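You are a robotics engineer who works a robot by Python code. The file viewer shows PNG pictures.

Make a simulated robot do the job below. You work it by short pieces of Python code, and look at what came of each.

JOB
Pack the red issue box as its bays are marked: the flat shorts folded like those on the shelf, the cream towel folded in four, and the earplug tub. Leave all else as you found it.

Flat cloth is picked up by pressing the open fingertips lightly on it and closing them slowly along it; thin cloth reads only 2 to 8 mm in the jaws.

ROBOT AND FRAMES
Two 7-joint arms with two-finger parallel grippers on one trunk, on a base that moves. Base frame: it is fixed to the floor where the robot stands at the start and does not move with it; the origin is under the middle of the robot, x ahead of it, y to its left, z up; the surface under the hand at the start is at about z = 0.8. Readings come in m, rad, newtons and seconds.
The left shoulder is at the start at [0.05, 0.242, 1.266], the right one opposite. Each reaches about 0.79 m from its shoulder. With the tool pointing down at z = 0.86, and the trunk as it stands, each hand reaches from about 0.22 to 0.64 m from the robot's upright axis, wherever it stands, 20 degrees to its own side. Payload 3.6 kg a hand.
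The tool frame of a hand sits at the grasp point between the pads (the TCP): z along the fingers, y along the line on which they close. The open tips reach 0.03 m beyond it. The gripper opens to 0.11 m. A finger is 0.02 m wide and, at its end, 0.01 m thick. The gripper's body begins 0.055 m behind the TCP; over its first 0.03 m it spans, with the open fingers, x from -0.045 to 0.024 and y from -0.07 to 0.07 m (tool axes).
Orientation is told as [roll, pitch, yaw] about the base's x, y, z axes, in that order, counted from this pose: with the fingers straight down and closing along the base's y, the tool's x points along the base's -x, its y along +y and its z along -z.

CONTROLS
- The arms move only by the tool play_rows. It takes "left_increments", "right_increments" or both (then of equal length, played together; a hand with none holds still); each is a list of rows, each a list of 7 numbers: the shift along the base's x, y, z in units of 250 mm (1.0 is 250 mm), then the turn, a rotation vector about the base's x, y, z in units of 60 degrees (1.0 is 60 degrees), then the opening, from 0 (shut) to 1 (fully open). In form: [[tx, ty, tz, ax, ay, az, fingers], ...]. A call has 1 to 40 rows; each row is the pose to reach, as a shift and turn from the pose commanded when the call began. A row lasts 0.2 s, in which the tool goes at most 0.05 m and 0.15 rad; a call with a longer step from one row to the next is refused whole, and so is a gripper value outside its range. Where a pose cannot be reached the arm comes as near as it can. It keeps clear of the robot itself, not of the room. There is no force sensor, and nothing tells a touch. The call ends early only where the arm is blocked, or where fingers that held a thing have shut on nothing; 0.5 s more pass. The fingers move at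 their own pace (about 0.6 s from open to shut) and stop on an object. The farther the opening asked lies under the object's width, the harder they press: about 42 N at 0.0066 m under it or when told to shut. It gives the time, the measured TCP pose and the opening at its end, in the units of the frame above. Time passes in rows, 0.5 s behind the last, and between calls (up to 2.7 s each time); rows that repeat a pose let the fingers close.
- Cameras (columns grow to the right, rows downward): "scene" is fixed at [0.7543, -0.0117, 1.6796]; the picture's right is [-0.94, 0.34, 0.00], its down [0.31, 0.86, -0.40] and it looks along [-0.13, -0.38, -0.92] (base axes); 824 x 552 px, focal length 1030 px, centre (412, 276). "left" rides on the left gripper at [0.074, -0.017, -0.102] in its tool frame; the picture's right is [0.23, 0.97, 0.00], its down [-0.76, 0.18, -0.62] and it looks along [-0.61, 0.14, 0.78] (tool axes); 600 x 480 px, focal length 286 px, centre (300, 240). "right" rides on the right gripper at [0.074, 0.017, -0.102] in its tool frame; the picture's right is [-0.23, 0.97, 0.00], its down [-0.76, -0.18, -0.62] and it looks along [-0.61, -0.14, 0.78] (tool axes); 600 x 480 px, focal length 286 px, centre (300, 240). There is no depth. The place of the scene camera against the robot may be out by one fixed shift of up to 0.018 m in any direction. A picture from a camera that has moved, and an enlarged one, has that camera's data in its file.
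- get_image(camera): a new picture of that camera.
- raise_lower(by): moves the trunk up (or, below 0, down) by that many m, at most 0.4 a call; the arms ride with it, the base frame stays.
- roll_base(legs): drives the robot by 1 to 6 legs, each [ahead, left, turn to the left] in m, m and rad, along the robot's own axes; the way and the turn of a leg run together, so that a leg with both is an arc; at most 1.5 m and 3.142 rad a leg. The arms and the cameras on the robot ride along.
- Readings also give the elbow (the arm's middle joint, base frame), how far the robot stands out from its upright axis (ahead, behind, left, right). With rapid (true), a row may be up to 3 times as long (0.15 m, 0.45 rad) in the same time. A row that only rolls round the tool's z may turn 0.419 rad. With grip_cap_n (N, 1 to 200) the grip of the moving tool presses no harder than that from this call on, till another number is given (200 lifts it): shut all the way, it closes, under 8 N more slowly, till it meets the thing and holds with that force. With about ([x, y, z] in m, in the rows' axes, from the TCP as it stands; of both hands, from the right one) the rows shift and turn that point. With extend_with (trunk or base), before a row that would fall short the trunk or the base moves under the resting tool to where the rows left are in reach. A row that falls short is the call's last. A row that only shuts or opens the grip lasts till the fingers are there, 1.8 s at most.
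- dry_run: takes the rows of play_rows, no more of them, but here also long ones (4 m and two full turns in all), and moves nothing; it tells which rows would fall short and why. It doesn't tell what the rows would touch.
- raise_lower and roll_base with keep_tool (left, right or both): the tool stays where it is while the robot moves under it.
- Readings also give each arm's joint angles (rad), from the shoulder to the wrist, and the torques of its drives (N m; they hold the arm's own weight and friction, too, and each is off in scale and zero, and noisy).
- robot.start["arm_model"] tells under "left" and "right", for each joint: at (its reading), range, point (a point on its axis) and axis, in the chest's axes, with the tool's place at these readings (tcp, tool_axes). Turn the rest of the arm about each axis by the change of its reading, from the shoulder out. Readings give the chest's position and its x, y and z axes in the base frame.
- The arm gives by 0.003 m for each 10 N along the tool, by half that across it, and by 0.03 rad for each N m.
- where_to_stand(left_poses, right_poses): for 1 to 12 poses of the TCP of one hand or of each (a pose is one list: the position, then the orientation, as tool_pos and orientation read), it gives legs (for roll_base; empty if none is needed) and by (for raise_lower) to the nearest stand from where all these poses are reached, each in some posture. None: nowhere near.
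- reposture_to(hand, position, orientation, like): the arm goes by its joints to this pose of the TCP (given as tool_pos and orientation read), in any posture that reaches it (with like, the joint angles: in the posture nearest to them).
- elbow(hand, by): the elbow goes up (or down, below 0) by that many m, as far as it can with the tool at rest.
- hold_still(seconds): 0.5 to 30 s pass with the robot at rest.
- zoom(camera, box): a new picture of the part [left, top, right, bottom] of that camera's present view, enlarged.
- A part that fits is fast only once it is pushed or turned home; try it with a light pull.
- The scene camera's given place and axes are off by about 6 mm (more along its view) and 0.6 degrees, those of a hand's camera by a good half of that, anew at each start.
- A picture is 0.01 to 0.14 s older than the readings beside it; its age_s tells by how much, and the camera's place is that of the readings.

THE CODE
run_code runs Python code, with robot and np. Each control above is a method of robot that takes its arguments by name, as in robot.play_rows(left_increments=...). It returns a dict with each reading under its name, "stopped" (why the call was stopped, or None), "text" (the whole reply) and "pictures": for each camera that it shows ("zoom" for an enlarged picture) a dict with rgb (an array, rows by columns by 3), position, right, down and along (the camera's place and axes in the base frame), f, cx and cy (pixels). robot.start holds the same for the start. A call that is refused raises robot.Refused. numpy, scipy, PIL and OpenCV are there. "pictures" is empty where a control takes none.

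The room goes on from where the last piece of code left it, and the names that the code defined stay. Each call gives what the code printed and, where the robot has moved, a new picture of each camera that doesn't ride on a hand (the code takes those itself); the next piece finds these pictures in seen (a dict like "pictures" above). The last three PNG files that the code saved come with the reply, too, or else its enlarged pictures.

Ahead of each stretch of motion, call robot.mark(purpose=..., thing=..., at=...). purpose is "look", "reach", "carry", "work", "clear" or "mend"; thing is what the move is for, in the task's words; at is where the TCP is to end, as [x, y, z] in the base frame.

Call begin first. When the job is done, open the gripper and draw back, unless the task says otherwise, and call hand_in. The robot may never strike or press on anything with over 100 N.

Request:
begin()

```text
The code runs in /workdir/runs/start0.
clock: 0.0
left_tool_pos: [0.4131, 0.0188, 1.0404]
left_orientation: [-0.002, -0.002, -0.002]
left_gripper_width: 0.1101
left_joint angles: [1.716, 0.278, -1.752, 1.766, 2.1, -1.674, 1.986]
left_joint torques: [16.06, -0.79, 4.7, -0.91, -0.17, -0.03, 0.13]
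left_elbow: [0.3581, 0.299, 1.2789]
right_tool_pos: [0.4177, -0.3843, 1.0311]
right_orientation: [0.003, 0.007, 0.007]
right_gripper_width: 0.1101
right_joint angles: [1.068, 1.223, -1.005, 1.899, 2.066, -2.011, 1.274]
right_joint torques: [10.83, 4.21, 5.75, 0.34, 0.04, 0.03, -0.1]
right_elbow: [0.1672, -0.527, 1.2081]
trunk travel left (down, up): [-0.381, 0.382]
robot x, y, heading: [-0.003, 0.0009, -0.002]
stands out: [0.47, 0.27, 0.35, 0.6]
chest position: [0.0309, -0.0001, 1.2678]
chest axes: [[0.9964, 0.0, -0.085], [0.0, 1.0, 0.0002], [0.085, -0.0002, 0.9964]]
at 0 s; pictures: scene
```

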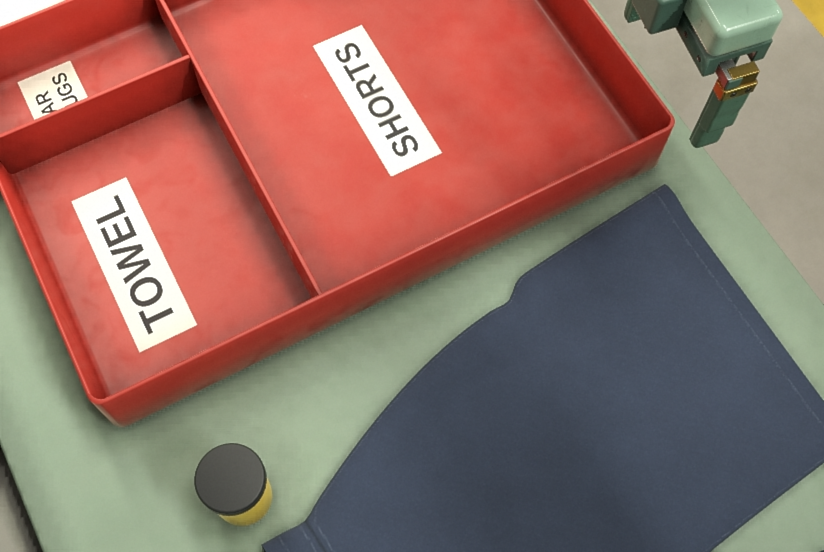

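```python
from PIL import Image
import json
print({k:(v if k not in('pictures','arm_model','text') else '...') for k,v in robot.start.items()})
print(robot.start['arm_model'])
P={}
for c in ['left','right','scene']:
    r=robot.get_image(camera=c)
    p=r['pictures'][c]
    P[c]=p
    print(c,{k:v for k,v in p.items() if k!='rgb'})
    Image.fromarray(p['rgb']).save(f'{c}0.png')
```

```text
{'stopped': None, 'text': '...', 'clock': 0.0, 'left_tool_pos': [0.4131, 0.0188, 1.0404], 'left_orientation': [-0.002, -0.002, -0.002], 'left_gripper_width': 0.1101, 'left_joint angles': [1.716, 0.278, -1.752, 1.766, 2.1, -1.674, 1.986], 'left_joint torques': [16.06, -0.79, 4.7, -0.91, -0.17, -0.03, 0.13], 'left_elbow': [0.3581, 0.299, 1.2789], 'right_tool_pos': [0.4177, -0.3843, 1.0311], 'right_orientation': [0.003, 0.007, 0.007], 'right_gripper_width': 0.1101, 'right_joint angles': [1.068, 1.223, -1.005, 1.899, 2.066, -2.011, 1.274], 'right_joint torques': [10.83, 4.21, 5.75, 0.34, 0.04, 0.03, -0.1], 'right_elbow': [0.1672, -0.527, 1.2081], 'trunk travel left (down, up)': [-0.381, 0.382], 'robot x, y, heading': [-0.003, 0.0009, -0.002], 'stands out': [0.47, 0.27, 0.35, 0.6], 'chest position': [0.0309, -0.0001, 1.2678], 'chest axes': [[0.9964, 0.0, -0.085], [0.0, 1.0, 0.0002], [0.085, -0.0002, 0.9964]], 'pictures': '...', 'arm_model': '...'}
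{'left': {'at': [1.71496, 0.27698, -1.75161, 1.76645, 2.09876, -1.67325, 1.98636], 'range': [[-1.15192, 2.96706], [-0.40143, 2.56563], [-2.56563, 2.56563], [0.03491, 2.51327], [-2.86234, 2.86234], [-2.86234, 2.86234], [-3.00197, 3.00197]], 'point': [[0.0194, 0.1739, 0.0002], [0.0194, 0.2419, 0.0002], [0.1085, 0.2675, 0.0132], [0.3249, 0.2996, 0.0394], [0.3631, 0.2117, 0.0275], [0.383, 0.0195, -0.0045], [0.3878, 0.0194, -0.0593]], 'axis': [[0.0, -1.0, 0.0002], [-0.1442, 0.0002, 0.9896], [-0.9519, -0.2734, -0.1386], [0.0932, 0.1728, -0.9805], [-0.1014, 0.9814, 0.1633], [-0.8323, 0.3525, 0.4279], [-0.0879, 0.002, 0.9961]], 'slides': [False, False, False, False, False, False, False], 'tcp': [0.3997, 0.0191, -0.1937], 'tool_axes': [[-0.9961, 0.0023, -0.0879], [0.0025, 1.0, -0.0018], [0.0879, -0.002, -0.9961]]}, 'right': {'at': [1.06762, 1.22382, -1.00496, 1.89839, 2.06612, -2.01132, 1.27426], 'range': [[-1.15192, 2.96706], [-0.40143, 2.56563], [-2.56563, 2.56563], [0.03491, 2.51327], [-2.86234, 2.86234], [-2.86234, 2.86234], [-3.00197, 3.00197]], 'point': [[0.0194, -0.1735, 0.0003], [0.0194, -0.2415, 0.0003], [0.0473, -0.3295, -0.0151], [0.1402, -0.5265, -0.0482], [0.2317, -0.4969, -0.0395], [0.3898, -0.3844, -0.013], [0.3942, -0.3843, -0.0678]], 'axis': [[0.0, -1.0, 0.0002], [-0.4818, -0.0001, -0.8763], [0.2979, -0.9405, -0.1637], [-0.0351, -0.1821, 0.9826], [0.8073, 0.5744, 0.1353], [0.867, -0.2458, -0.4334], [0.0793, 0.0024, -0.9969]], 'slides': [False, False, False, False, False, False, False], 'tcp': [0.4049, -0.3839, -0.2024], 'tool_axes': [[-0.9968, -0.0073, -0.0793], [-0.0075, 1.0, 0.0018], [0.0793, 0.0024, -0.9969]]}}
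left {'position': array([0.3395, 0.0016, 1.142 ]), 'right': array([-0.2254,  0.9743, -0.0024]), 'down': array([0.7605, 0.1775, 0.6247]), 'along': array([ 0.6091,  0.139 , -0.7809]), 'f': 286.4, 'cx': 300.0, 'cy': 240.0, 'age_s': 0.026}
right {'position': array([ 0.344 , -0.3676,  1.1334]), 'right': array([0.2196, 0.9756, 0.0011]), 'down': array([ 0.7671, -0.1734,  0.6178]), 'along': array([ 0.6029, -0.1348, -0.7864]), 'f': 286.4, 'cx': 300.0, 'cy': 240.0, 'age_s': 0.019}
scene {'position': array([ 0.7543, -0.0117,  1.6796]), 'right': array([-0.9419,  0.3359,  0.    ]), 'down': array([ 0.3077,  0.8627, -0.4013]), 'along': array([-0.1348, -0.3779, -0.916 ]), 'f': 1030.0, 'cx': 412.0, 'cy': 276.0, 'age_s': 0.028}
at 0 s; pictures: left0.png, right0.png, scene0.png
```

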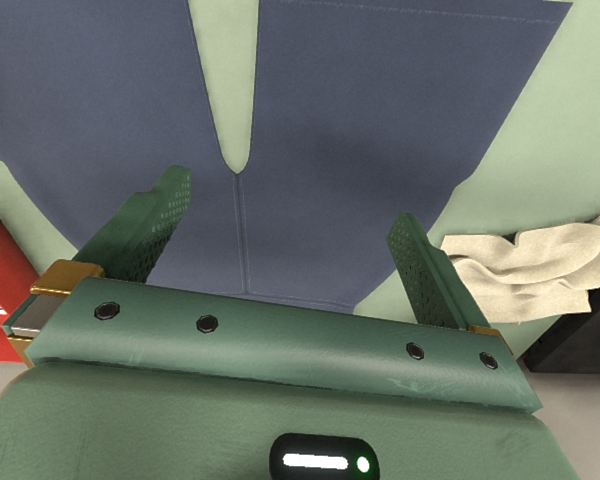

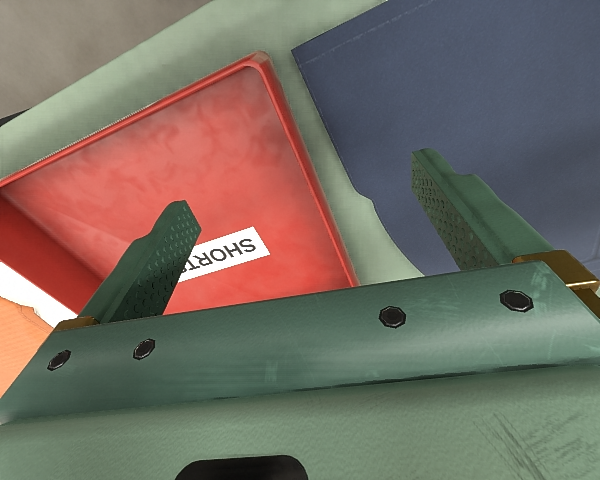

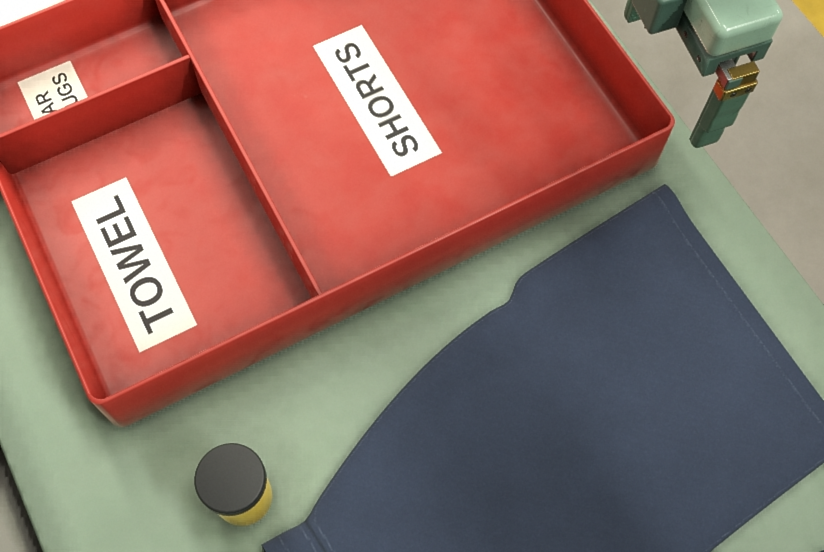

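```python
import cv2
from scipy.spatial.transform import Rotation as Rot
def ray(p,u,v):
    d=np.array(p['along'])+np.array(p['right'])*(u-p['cx'])/p['f']+np.array(p['down'])*(v-p['cy'])/p['f']
    return d/np.linalg.norm(d)
def bp(p,u,v,z=0.8):
    d=ray(p,u,v); o=np.array(p['position']); return o+d*(z-o[2])/d[2]
def proj(p,X):
    X=np.asarray(X,float); d=X-np.array(p['position'])
    w=d@np.array(p['along'])
    return np.stack([p['cx']+p['f']*(d@np.array(p['right']))/w, p['cy']+p['f']*(d@np.array(p['down']))/w],-1),w
def tri(obs):
    A=np.zeros((3,3));b=np.zeros(3)
    for p,u,v in obs:
        d=ray(p,u,v);M=np.eye(3)-np.outer(d,d);A+=M;b+=M@np.array(p['position'])
    X=np.linalg.solve(A,b)
    return X,[np.linalg.norm(np.cross(X-np.array(p['position']),ray(p,u,v))) for p,u,v in obs]
def top(p,z=0.8,xr=(0.1,1.2),yr=(-0.8,0.8),s=700,grid=0.1):
    # up = +x, left=+y
    H=int((xr[1]-xr[0])*s);W=int((yr[1]-yr[0])*s)
    xs=xr[1]-(np.arange(H)+.5)/s; ys=yr[1]-(np.arange(W)+.5)/s
    X=np.stack([np.repeat(xs[:,None],W,1),np.repeat(ys[None],H,0),np.full((H,W),z)],-1)
    uv,w=proj(p,X); uv[w<=0]=-10
    im=cv2.remap(np.ascontiguousarray(p['rgb']),(uv[...,0]-.5).astype(np.float32),(uv[...,1]-.5).astype(np.float32),cv2.INTER_LINEAR)
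    return im
def gridon(im,xr,yr,s,grid=0.1):
    im=im.copy()
    for x in np.arange(np.ceil(xr[0]/grid-1e-6)*grid,xr[1],grid):
        r=int((xr[1]-x)*s); ov=im.copy(); cv2.line(ov,(0,r),(im.shape[1],r),(255,255,0),1); im=cv2.addWeighted(ov,.35,im,.65,0); cv2.putText(im,f'{x:.2f}',(2,r-2),0,0.4,(255,255,0),1)
    for y in np.arange(np.ceil(yr[0]/grid-1e-6)*grid,yr[1],grid):
        c=int((yr[1]-y)*s); ov=im.copy(); cv2.line(ov,(c,0),(c,im.shape[0]),(255,255,0),1); im=cv2.addWeighted(ov,.35,im,.65,0); cv2.putText(im,f'{y:.2f}',(c+2,12),0,0.4,(255,255,0),1)
    return im
def savetop(p,name,z=0.8,xr=(0.1,1.2),yr=(-0.8,0.8),s=700,grid=0.1):
    Image.fromarray(gridon(top(p,z,xr,yr,s),xr,yr,s,grid)).save(name)
for c in P: savetop(P[c],f'top_{c}.png')
print(tri([(P['scene'],667,185),(P['right'],291,50)]))
print(tri([(P['scene'],509,301),(P['right'],372,201)]))
print(tri([(P['scene'],673,122),(P['right'],258,55)]))
print(tri([(P['scene'],441,153),(P['right'],270,254)]))
```

```text
(array([ 0.36605729, -0.37928943,  0.81165678]), [np.float64(0.0023117087945478715), np.float64(0.0023117087945479513)])
(array([ 0.55089837, -0.3176879 ,  0.80837692]), [np.float64(0.00019776358447827085), np.float64(0.00019776358447822173)])
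(array([ 0.36108169, -0.40469523,  0.87881002]), [np.float64(0.0017312564934812925), np.float64(0.0017312564934813311)])
(array([ 0.56728351, -0.45656149,  0.86002836]), [np.float64(0.0002311009067422408), np.float64(0.0002311009067419301)])
at 0 s; pictures: top_left.png, top_right.png, top_scene.png
```

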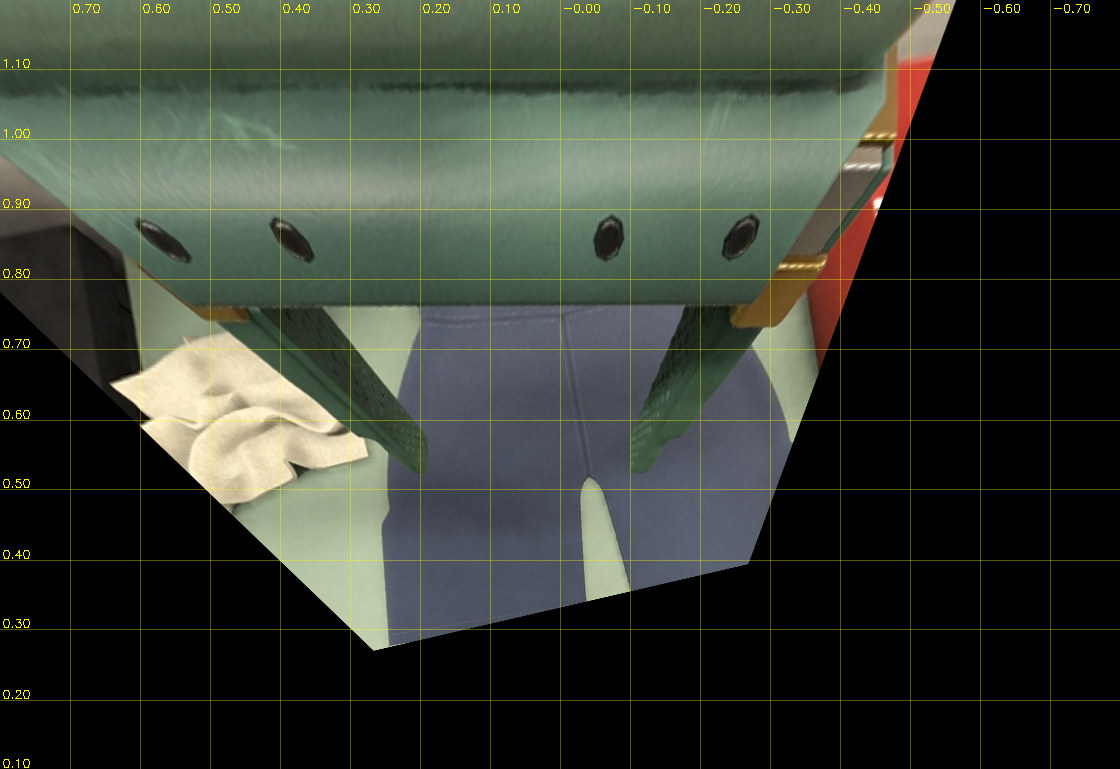

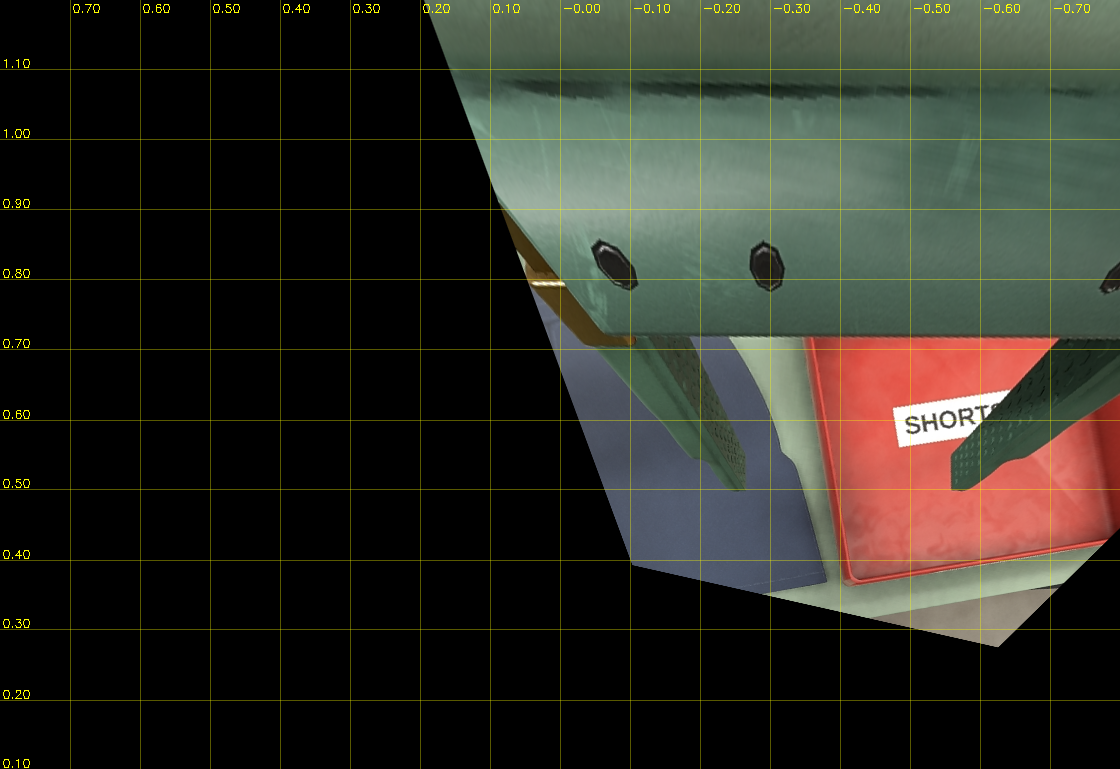

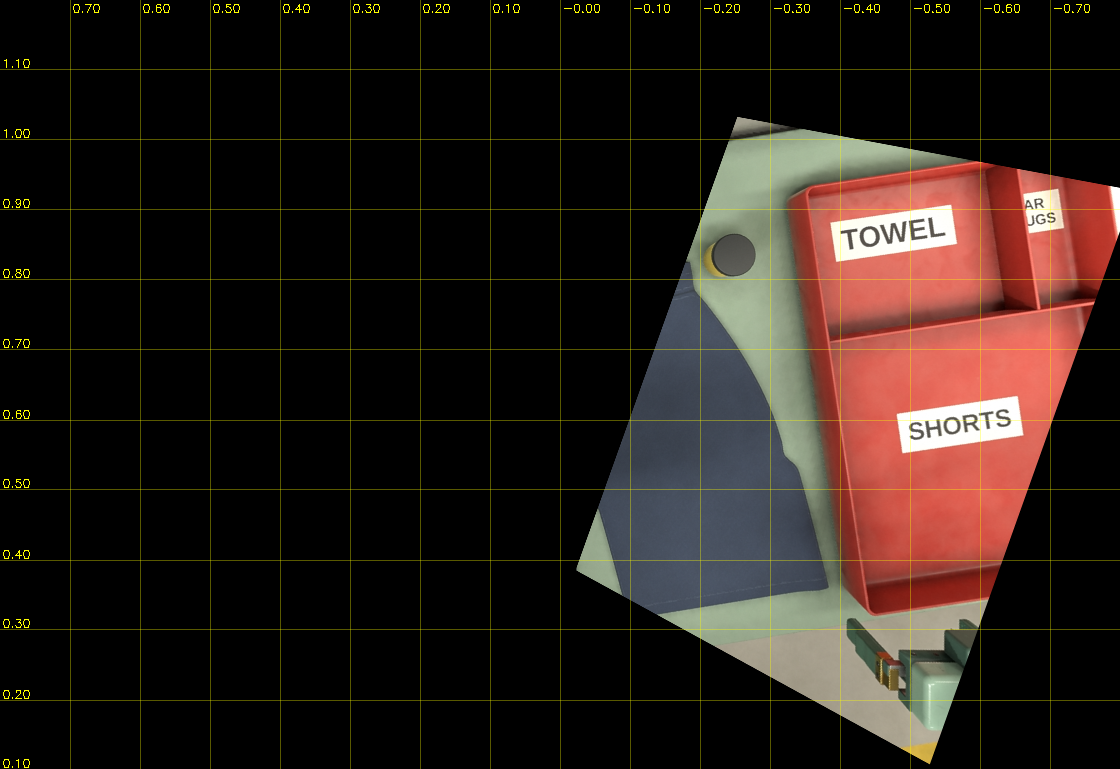

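```python
r=robot.zoom(camera='right',box=[0,230,200,430]); Image.fromarray(r['pictures']['zoom']['rgb']).save('z1.png')
r=robot.zoom(camera='left',box=[400,190,600,400]); Image.fromarray(r['pictures']['zoom']['rgb']).save('z2.png')
r=robot.zoom(camera='scene',box=[150,400,330,552]); Image.fromarray(r['pictures']['zoom']['rgb']).save('z3.png')
print({k:v for k,v in r['pictures']['zoom'].items() if k!='rgb'})
for uv in [(0,300),(40,315),(55,335),(0,390)]:
    print(uv,[bp(P['right'],*uv,z).round(3) for z in (0.8,0.9,1.0)])
```

```text
{'position': array([ 0.7543, -0.0117,  1.6796]), 'right': array([-0.9419,  0.3359,  0.    ]), 'down': array([ 0.3077,  0.8627, -0.4013]), 'along': array([-0.1348, -0.3779, -0.916 ]), 'f': 3740.7, 'cx': 1036.6, 'cy': -450.3, 'age_s': 0.028}
(0, 300) [array([ 0.614, -0.972,  0.8  ]), array([ 0.533, -0.791,  0.9  ]), array([ 0.452, -0.609,  1.   ])]
(40, 315) [array([ 0.666, -0.936,  0.8  ]), array([ 0.569, -0.765,  0.9  ]), array([ 0.473, -0.595,  1.   ])]
(55, 335) [array([ 0.727, -0.955,  0.8  ]), array([ 0.612, -0.779,  0.9  ]), array([ 0.497, -0.603,  1.   ])]
(0, 390) [array([ 0.901, -1.264,  0.8  ]), array([ 0.734, -0.995,  0.9  ]), array([ 0.567, -0.726,  1.   ])]
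at 0 s; pictures: z1.png, z2.png, z3.png
```

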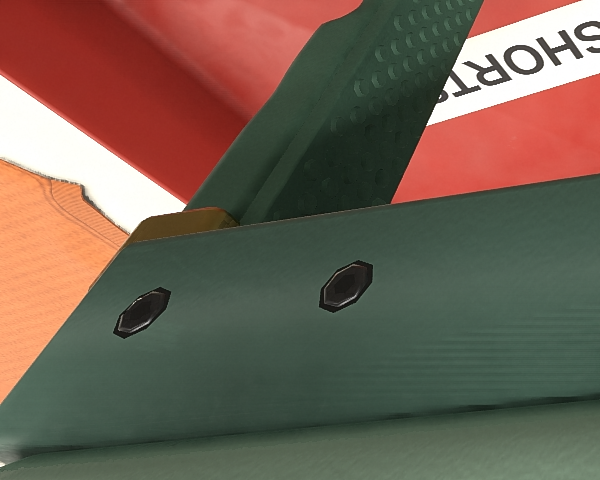

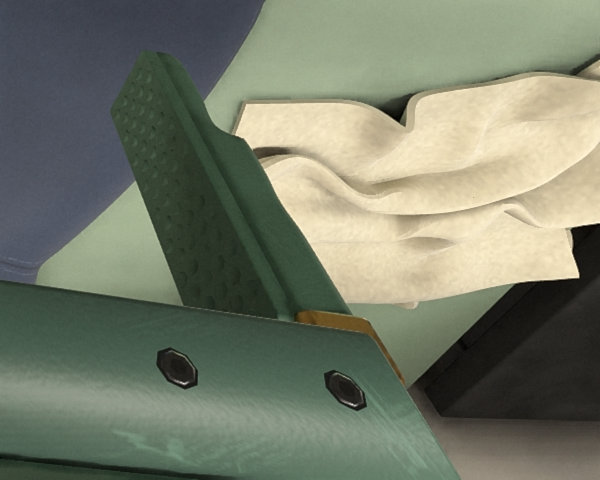

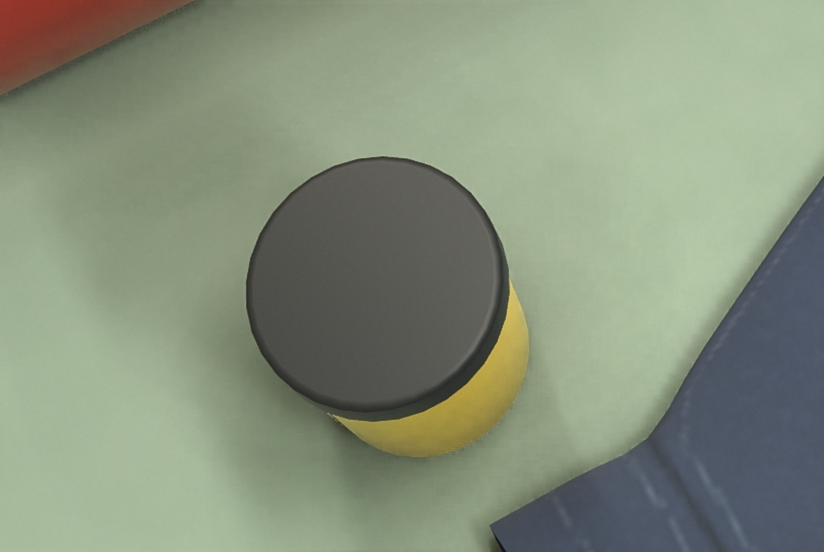

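```python
R0=np.diag([-1.,1,-1])
def ori(yaw=0,tilt=0,roll=0):
    # degrees. tilt>0: fingers lean ahead (along yaw direction); roll about the yawed x axis
    return Rot.from_euler('z',yaw,degrees=True)*Rot.from_euler('y',-tilt,degrees=True)*Rot.from_euler('x',roll,degrees=True)
CMD={}
LAST={}
def sync(r,hands=('left','right')):
    for h in hands:
        CMD[h]=[np.array(r[h+'_tool_pos'],float),Rot.from_euler('xyz',r[h+'_orientation']),CMD[h][2] if h in CMD else 1.0]
sync(robot.start)
def show(r):
    LAST.update(r)
    print('stopped:',r.get('stopped'),'clock',r.get('clock'))
    for h in ('left','right'):
        if h+'_tool_pos' in r: print(' ',h,r[h+'_tool_pos'],np.degrees(r[h+'_orientation']).round(1),'w',r[h+'_gripper_width'],'cmd',CMD[h][0].round(4),'elb',r.get(h+'_elbow'),'q',r.get(h+'_joint angles'))
    print('  base',r.get('robot x, y, heading'),'chest',r.get('chest position'),r.get('trunk travel left (down, up)'))
def mkrows(h,poses):
    p0,r0,_=CMD[h]
    return [list(map(float,np.r_[(np.array(p)-p0)/0.25,(r*r0.inv()).as_rotvec()/(np.pi/3),np.clip(g,0,1)])) for p,r,g in poses]
def lerp(a,b,t):
    return [np.array(a[0])*(1-t)+np.array(b[0])*t, Rot.from_rotvec((b[1]*a[1].inv()).as_rotvec()*t)*a[1], a[2]*(1-t)+b[2]*t]
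def seglen(a,b,v=0.045,w=0.135):
    return max(np.linalg.norm(np.array(a[0])-np.array(b[0]))/v,(b[1]*a[1].inv()).magnitude()/w,1e-6)
def path(start,wps,n=None,v=0.045,w=0.135,smooth=0.0,ease=True):
    pts=[start]+[[np.array(x[0],float),x[1],x[2]] for x in wps]
    L=np.array([seglen(a,b,v,w) for a,b in zip(pts[:-1],pts[1:])]);C=np.r_[0,np.cumsum(L)]
    if n is None: n=max(1,int(np.ceil(C[-1]*(1.12 if ease else 1)))+ (1 if ease and C[-1]>2 else 0))
    t=np.arange(1,n+1)/n
    if ease and n>=4:
        sp=np.ones(n); sp[0]=.6; sp[-1]=.45; t=np.cumsum(sp)/sp.sum()
    def at(s):
        s=np.clip(s,0,C[-1]); i=min(np.searchsorted(C,s,side='right')-1,len(L)-1); return lerp(pts[i],pts[i+1],(s-C[i])/L[i])
    out=[]
    for s in t*C[-1]:
        q=at(s)
        k=min(smooth,s,C[-1]-s)
        if k>1e-6: q[0]=np.mean([at(s+d)[0] for d in np.linspace(-k,k,9)],0)
        out.append(q)
    return out
def play(left=None,right=None,dry=False,**kw):
    n=max(len(left or []),len(right or []))
    a={};S={}
    for h,ps in (('left',left),('right',right)):
        if ps: S[h]=list(ps)+[ps[-1]]*(n-len(ps)); a[h+'_increments']=mkrows(h,S[h])
    if dry:
        r=robot.dry_run(**a); print(r['text']); return r
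    r=robot.play_rows(**a,**kw)
    for h in S: CMD[h]=[np.array(S[h][-1][0],float),S[h][-1][1],S[h][-1][2]]
    if r.get('stopped'):
        print(r['text']); sync(r,S.keys())
    show(r); return r
def both(lw,rw,**k):
    n=max(len(path(CMD['left'],lw,**k)),len(path(CMD['right'],rw,**k)))
    return path(CMD['left'],lw,n=n,**k),path(CMD['right'],rw,n=n,**k)
PICS={}
def pic(c,name,save=True):
    p=robot.get_image(camera=c)['pictures'][c]; PICS[name]=p
    if save: Image.fromarray(p['rgb']).save(name+'.png')
    return p
L,Rr=both([[[0.42,0.22,1.20],ori(35,8),1]],[[[0.44,-0.48,1.22],ori(-60,18),1]])
print(len(L))
play(L,Rr,dry=True)
```

```text
11
every row is in reach
at 0 s; pictures: scene
```

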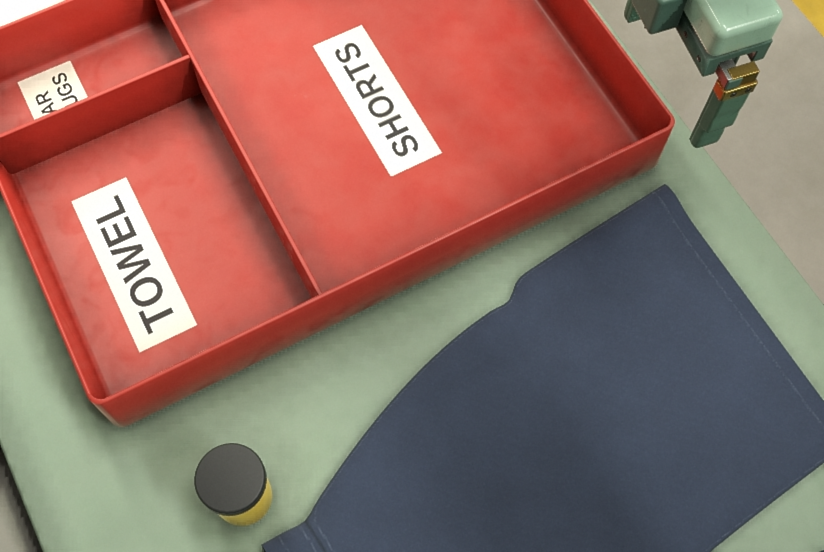

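```python
robot.mark(purpose='look',thing='the folded shorts on the shelf and the cream towel',at=[0.44,-0.48,1.22])
play(L,Rr)
def picr(c,name):
    p=pic(c,name,False); Image.fromarray(p['rgb'][::-1,::-1]).resize((1200,960),Image.LANCZOS).save(name+'.png'); return p
picr('left','l1');picr('right','r1')
```

```text
stopped: None clock 2.7
  left [0.4199, 0.2197, 1.2001] [-0.1 -7.9 34.8] w 0.1101 cmd [0.42 0.22 1.2 ] elb [0.2489, 0.4539, 1.3838] q [2.225, 0.833, -1.854, 2.014, 2.452, -1.909, 2.347]
  right [0.4404, -0.48, 1.2205] [  0.2 -18.  -59.9] w 0.1101 cmd [ 0.44 -0.48  1.22] elb [0.168, -0.532, 1.28] q [1.676, 1.271, -1.154, 1.761, 2.375, -2.585, 2.471]
  base [-0.003, 0.0009, -0.002] chest [0.031, 0.0, 1.2674] [-0.381, 0.382]
at 3 s; pictures: scene, l1.png, r1.png
```

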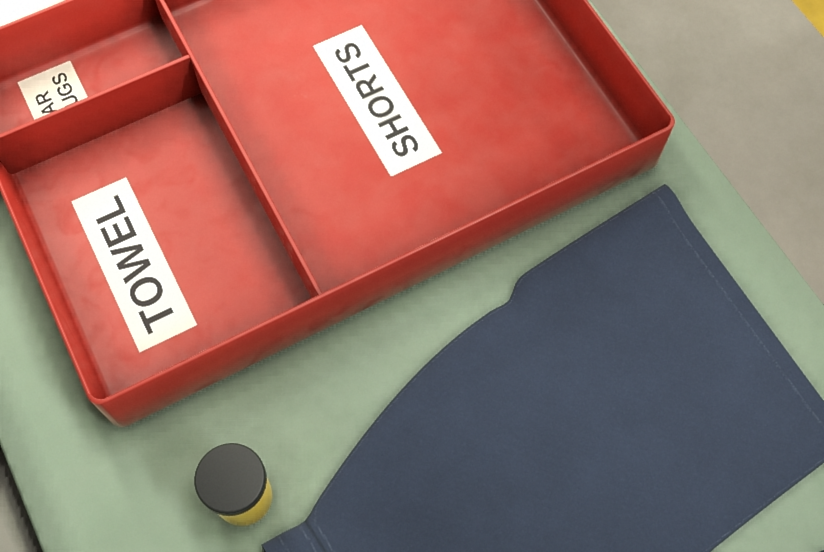

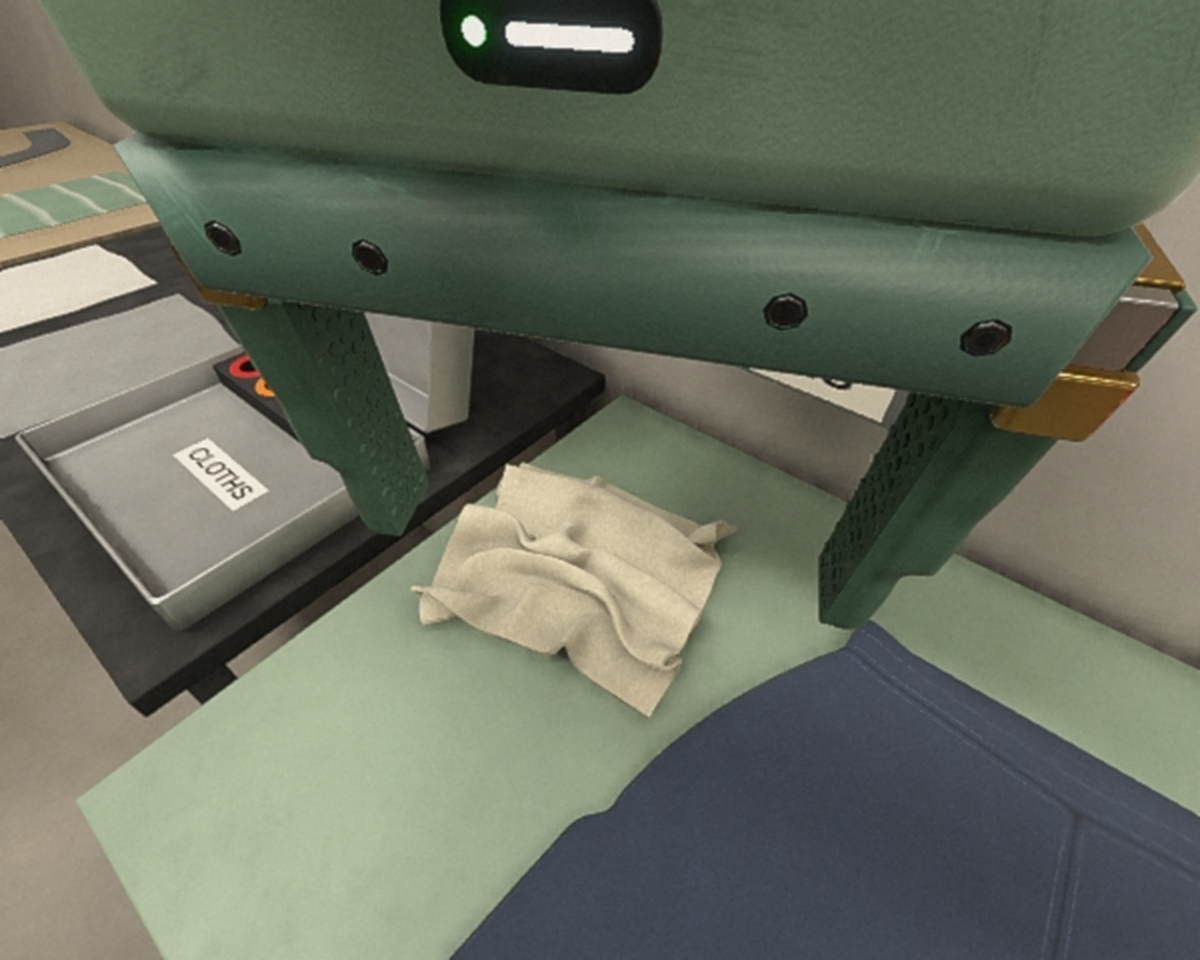

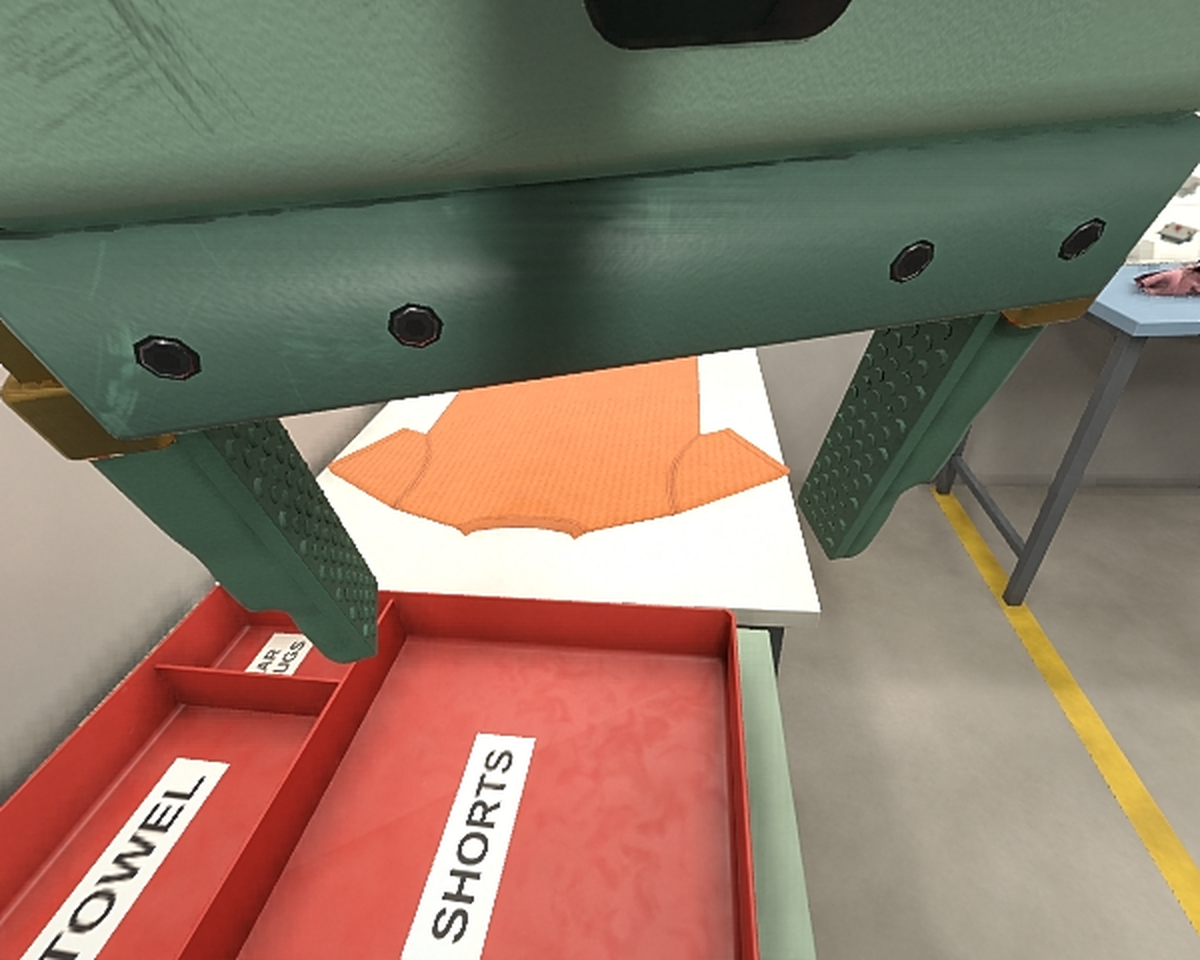

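```python
def zoomr(c,box,name,rot=True):
    # box in the rotated, doubled picture (1200x960) if rot
    if rot: b=[600-box[2]/2,480-box[3]/2,600-box[0]/2,480-box[1]/2]
    else: b=box
    p=robot.zoom(camera=c,box=[int(round(x)) for x in b])['pictures']['zoom']; PICS[name]=p
    im=p['rgb'][::-1,::-1] if rot else p['rgb']
    Image.fromarray(im).resize((im.shape[1]*2,im.shape[0]*2) if rot else (im.shape[1],im.shape[0]),Image.LANCZOS).save(name+'.png'); return p
def U(p,x,y):
    # rotated doubled pixel -> raw
    H,W=p['rgb'].shape[:2]; return (p,W-x/2,H-y/2)
zoomr('left',[700,300,1000,540],'z1')
zoomr('left',[380,420,780,740],'z2')
savetop(PICS['l1'],'t.png',xr=(0.1,1.3),yr=(-0.3,1.1),s=700)
```

```text
at 3 s; pictures: z1.png, z2.png, t.png
```

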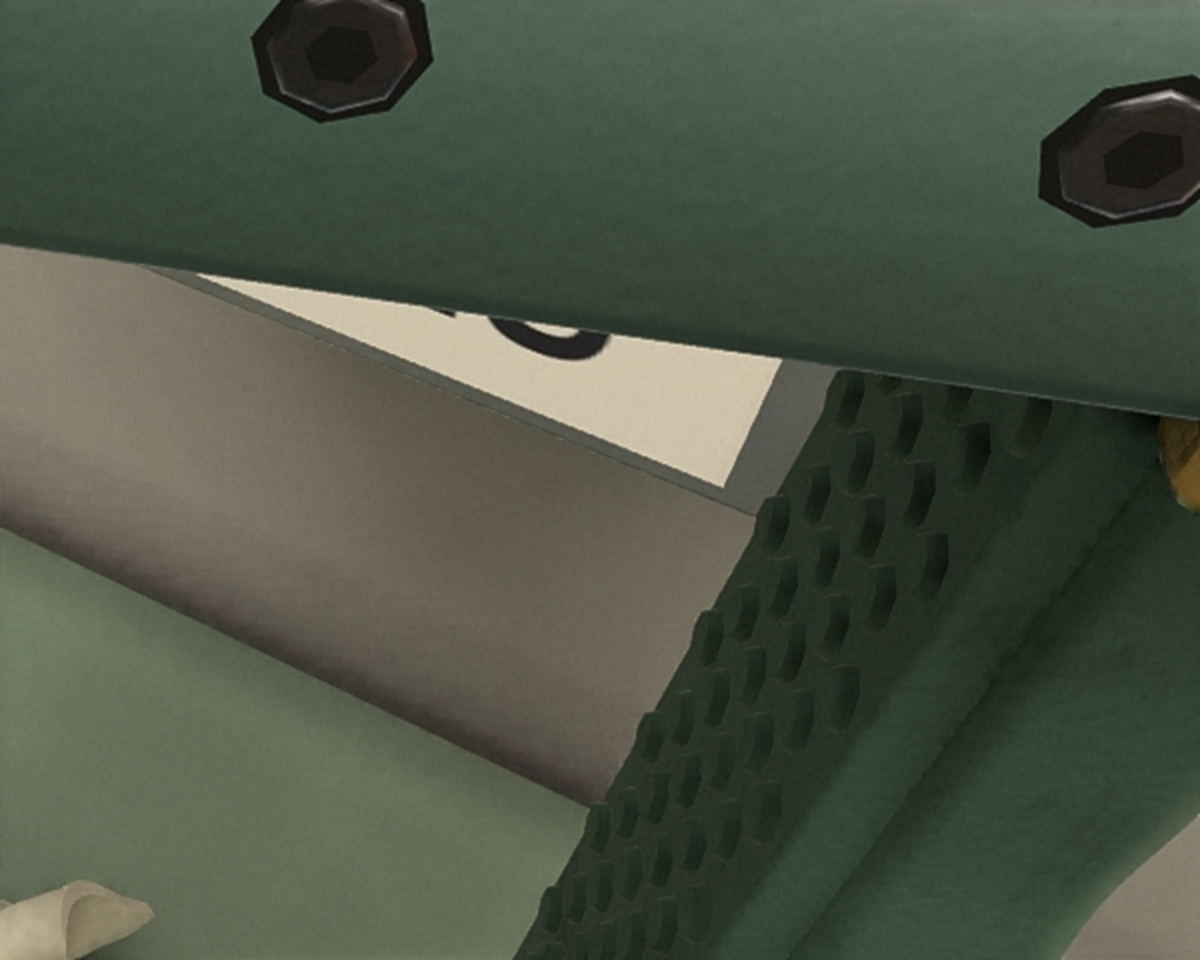

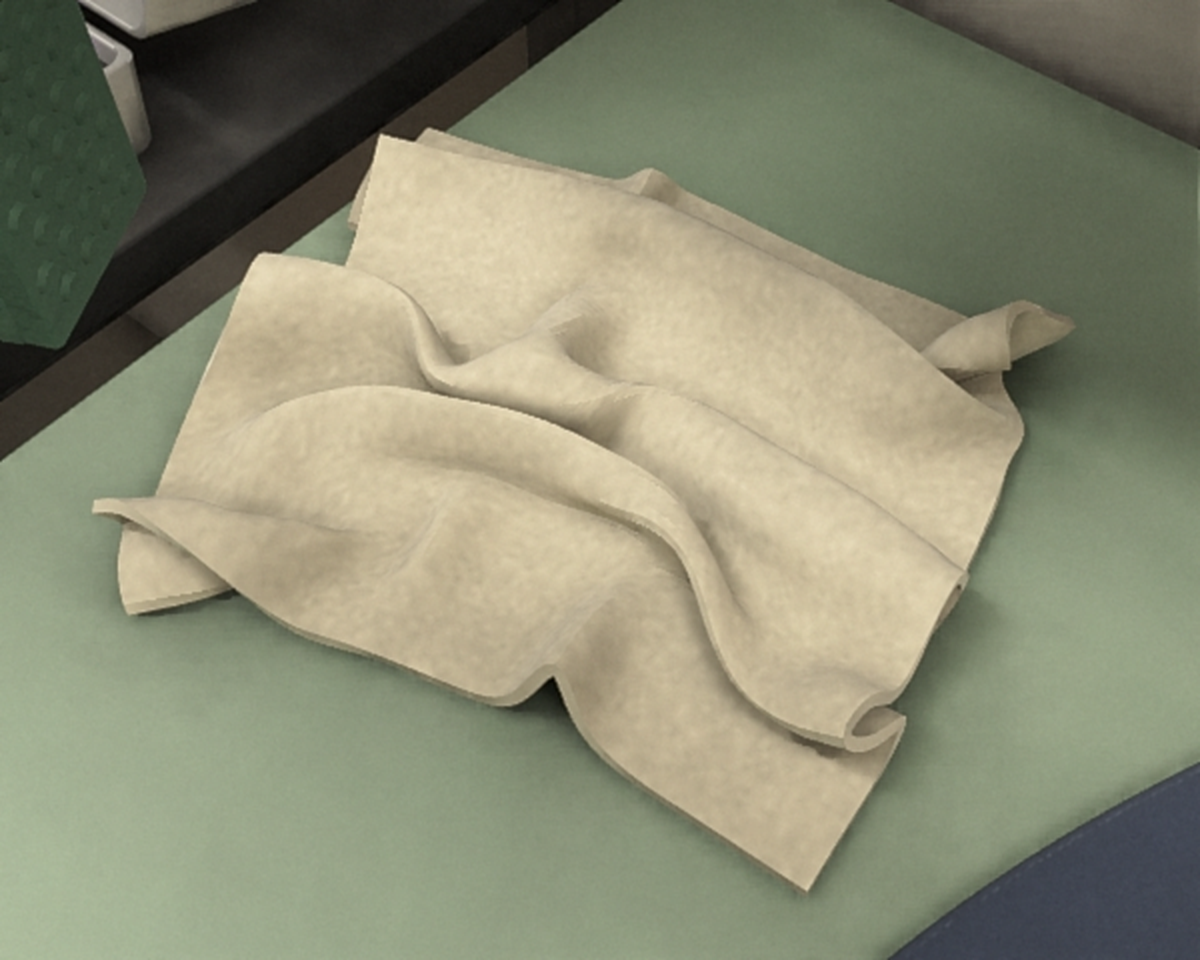

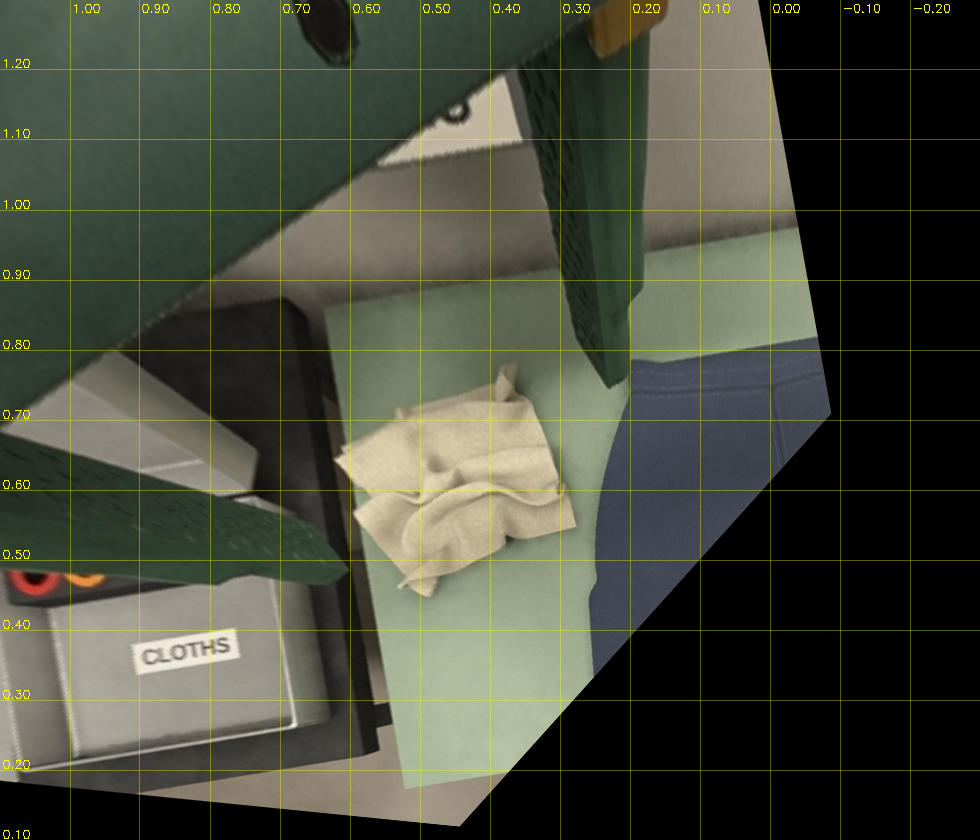

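```python
L,Rr=both([[[0.50,0.28,1.30],ori(15,30),1]],[[[0.42,-0.22,1.18],ori(9,5),1]])
r=play(L,Rr,dry=True)
if 'every row' in r['text']:
    robot.mark(purpose='look',thing='the folded shorts on the shelf',at=[0.50,0.28,1.30])
    play(L,Rr)
    picr('left','l2');picr('right','r2')
```

```text
every row is in reach
stopped: None clock 5.6
  left [0.5002, 0.2799, 1.3004] [  0.3 -30.   15.1] w 0.1101 cmd [0.5  0.28 1.3 ] elb [0.2322, 0.469, 1.3819] q [2.239, 0.904, -1.667, 1.841, 2.187, -1.998, 1.826]
  right [0.4197, -0.2203, 1.18] [ 0.2 -5.1  9.1] w 0.1101 cmd [ 0.42 -0.22  1.18] elb [0.2731, -0.4616, 1.27] q [1.627, 0.869, -1.182, 2.026, 2.525, -2.361, 1.878]
  base [-0.003, 0.0009, -0.002] chest [0.031, -0.0001, 1.267] [-0.381, 0.382]
at 6 s; pictures: scene, l2.png, r2.png
```

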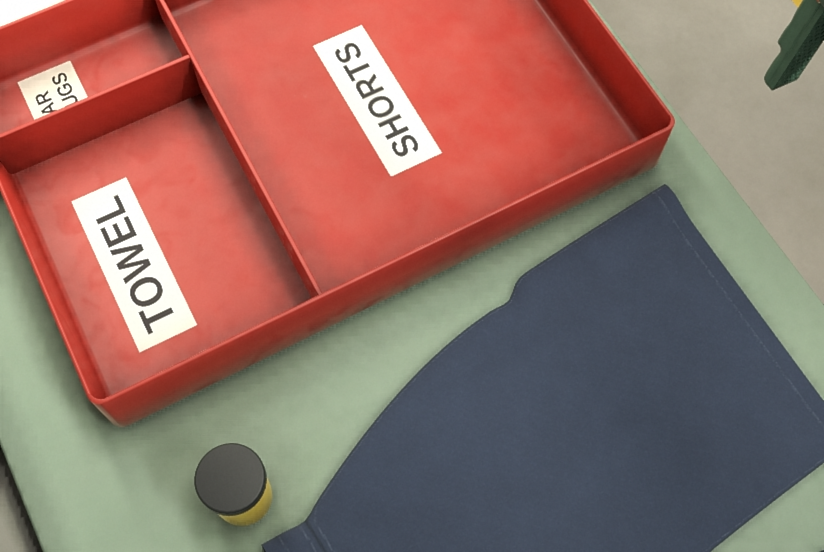

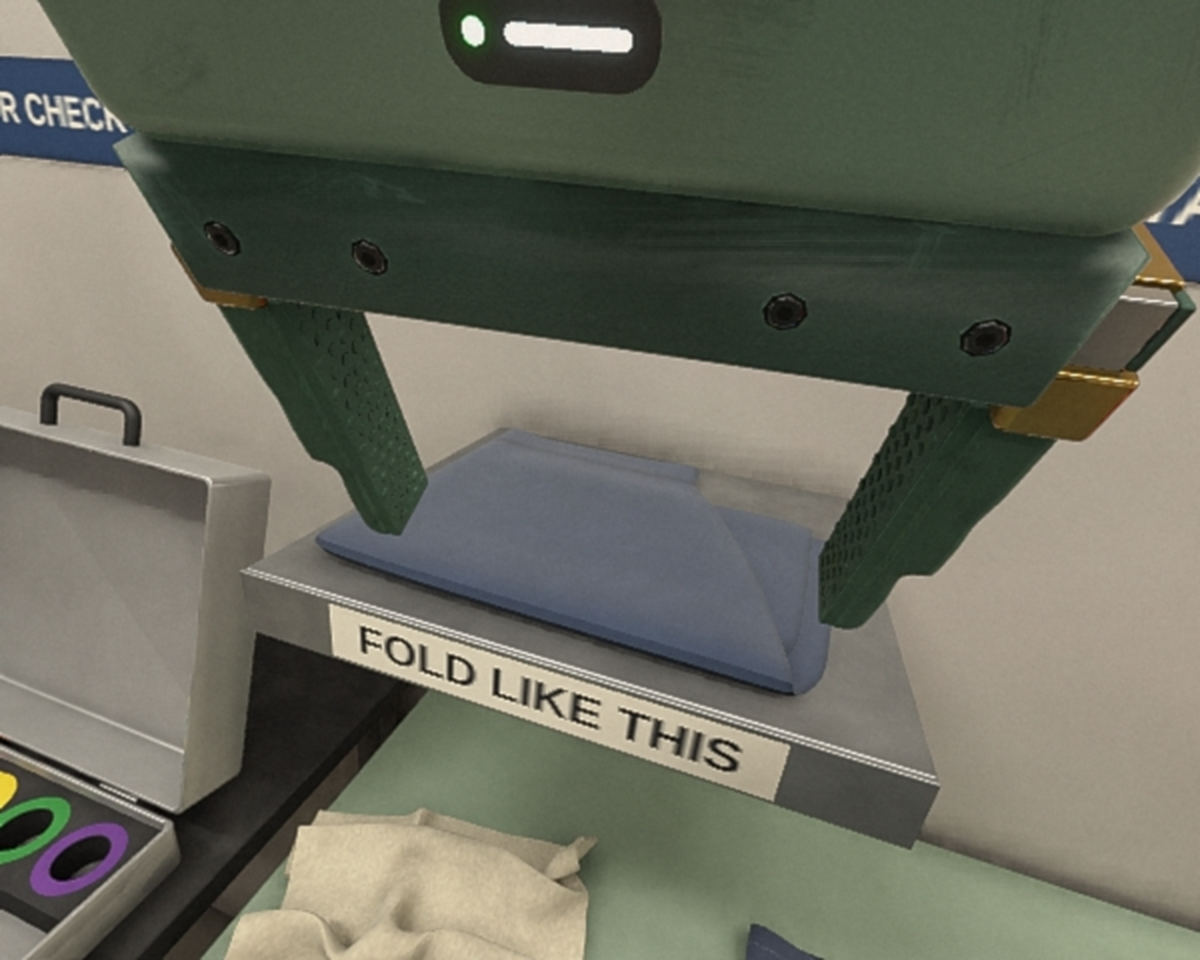

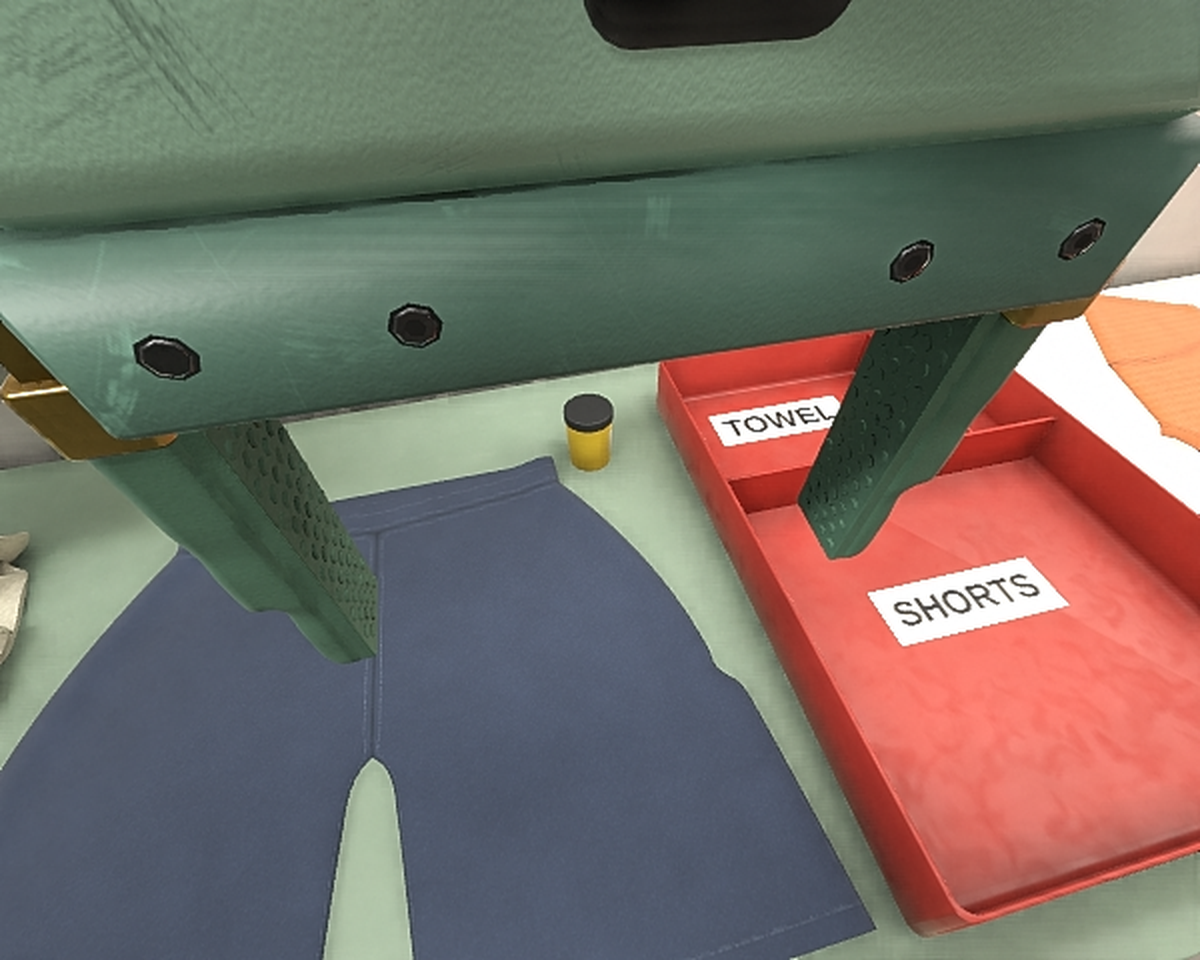

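```python
zoomr('left',[290,330,890,810],'z1')
zoomr('left',[600,450,900,720],'z2')
X,e=tri([U(PICS['l2'],777,802),U(PICS['l1'],881,421.5)]);print(X,e)
for z in (1.10,1.12,1.14):
  print(z,[bp(*U(PICS['l2'],*uv),z).round(3) for uv in [(243,571),(938,782),(510,428),(848,498)]])
```

```text
[0.60946932 0.22229346 1.1257348 ] [np.float64(0.000844989925094459), np.float64(0.0008449899250945592)]
1.1 [array([0.617, 0.614, 1.1  ]), array([0.697, 0.143, 1.1  ]), array([1.05 , 0.676, 1.1  ]), array([1.123, 0.223, 1.1  ])]
1.12 [array([0.6  , 0.583, 1.12 ]), array([0.673, 0.151, 1.12 ]), array([0.998, 0.641, 1.12 ]), array([1.065, 0.224, 1.12 ])]
1.14 [array([0.582, 0.553, 1.14 ]), array([0.649, 0.158, 1.14 ]), array([0.946, 0.606, 1.14 ]), array([1.007, 0.225, 1.14 ])]
at 6 s; pictures: z1.png, z2.png
```

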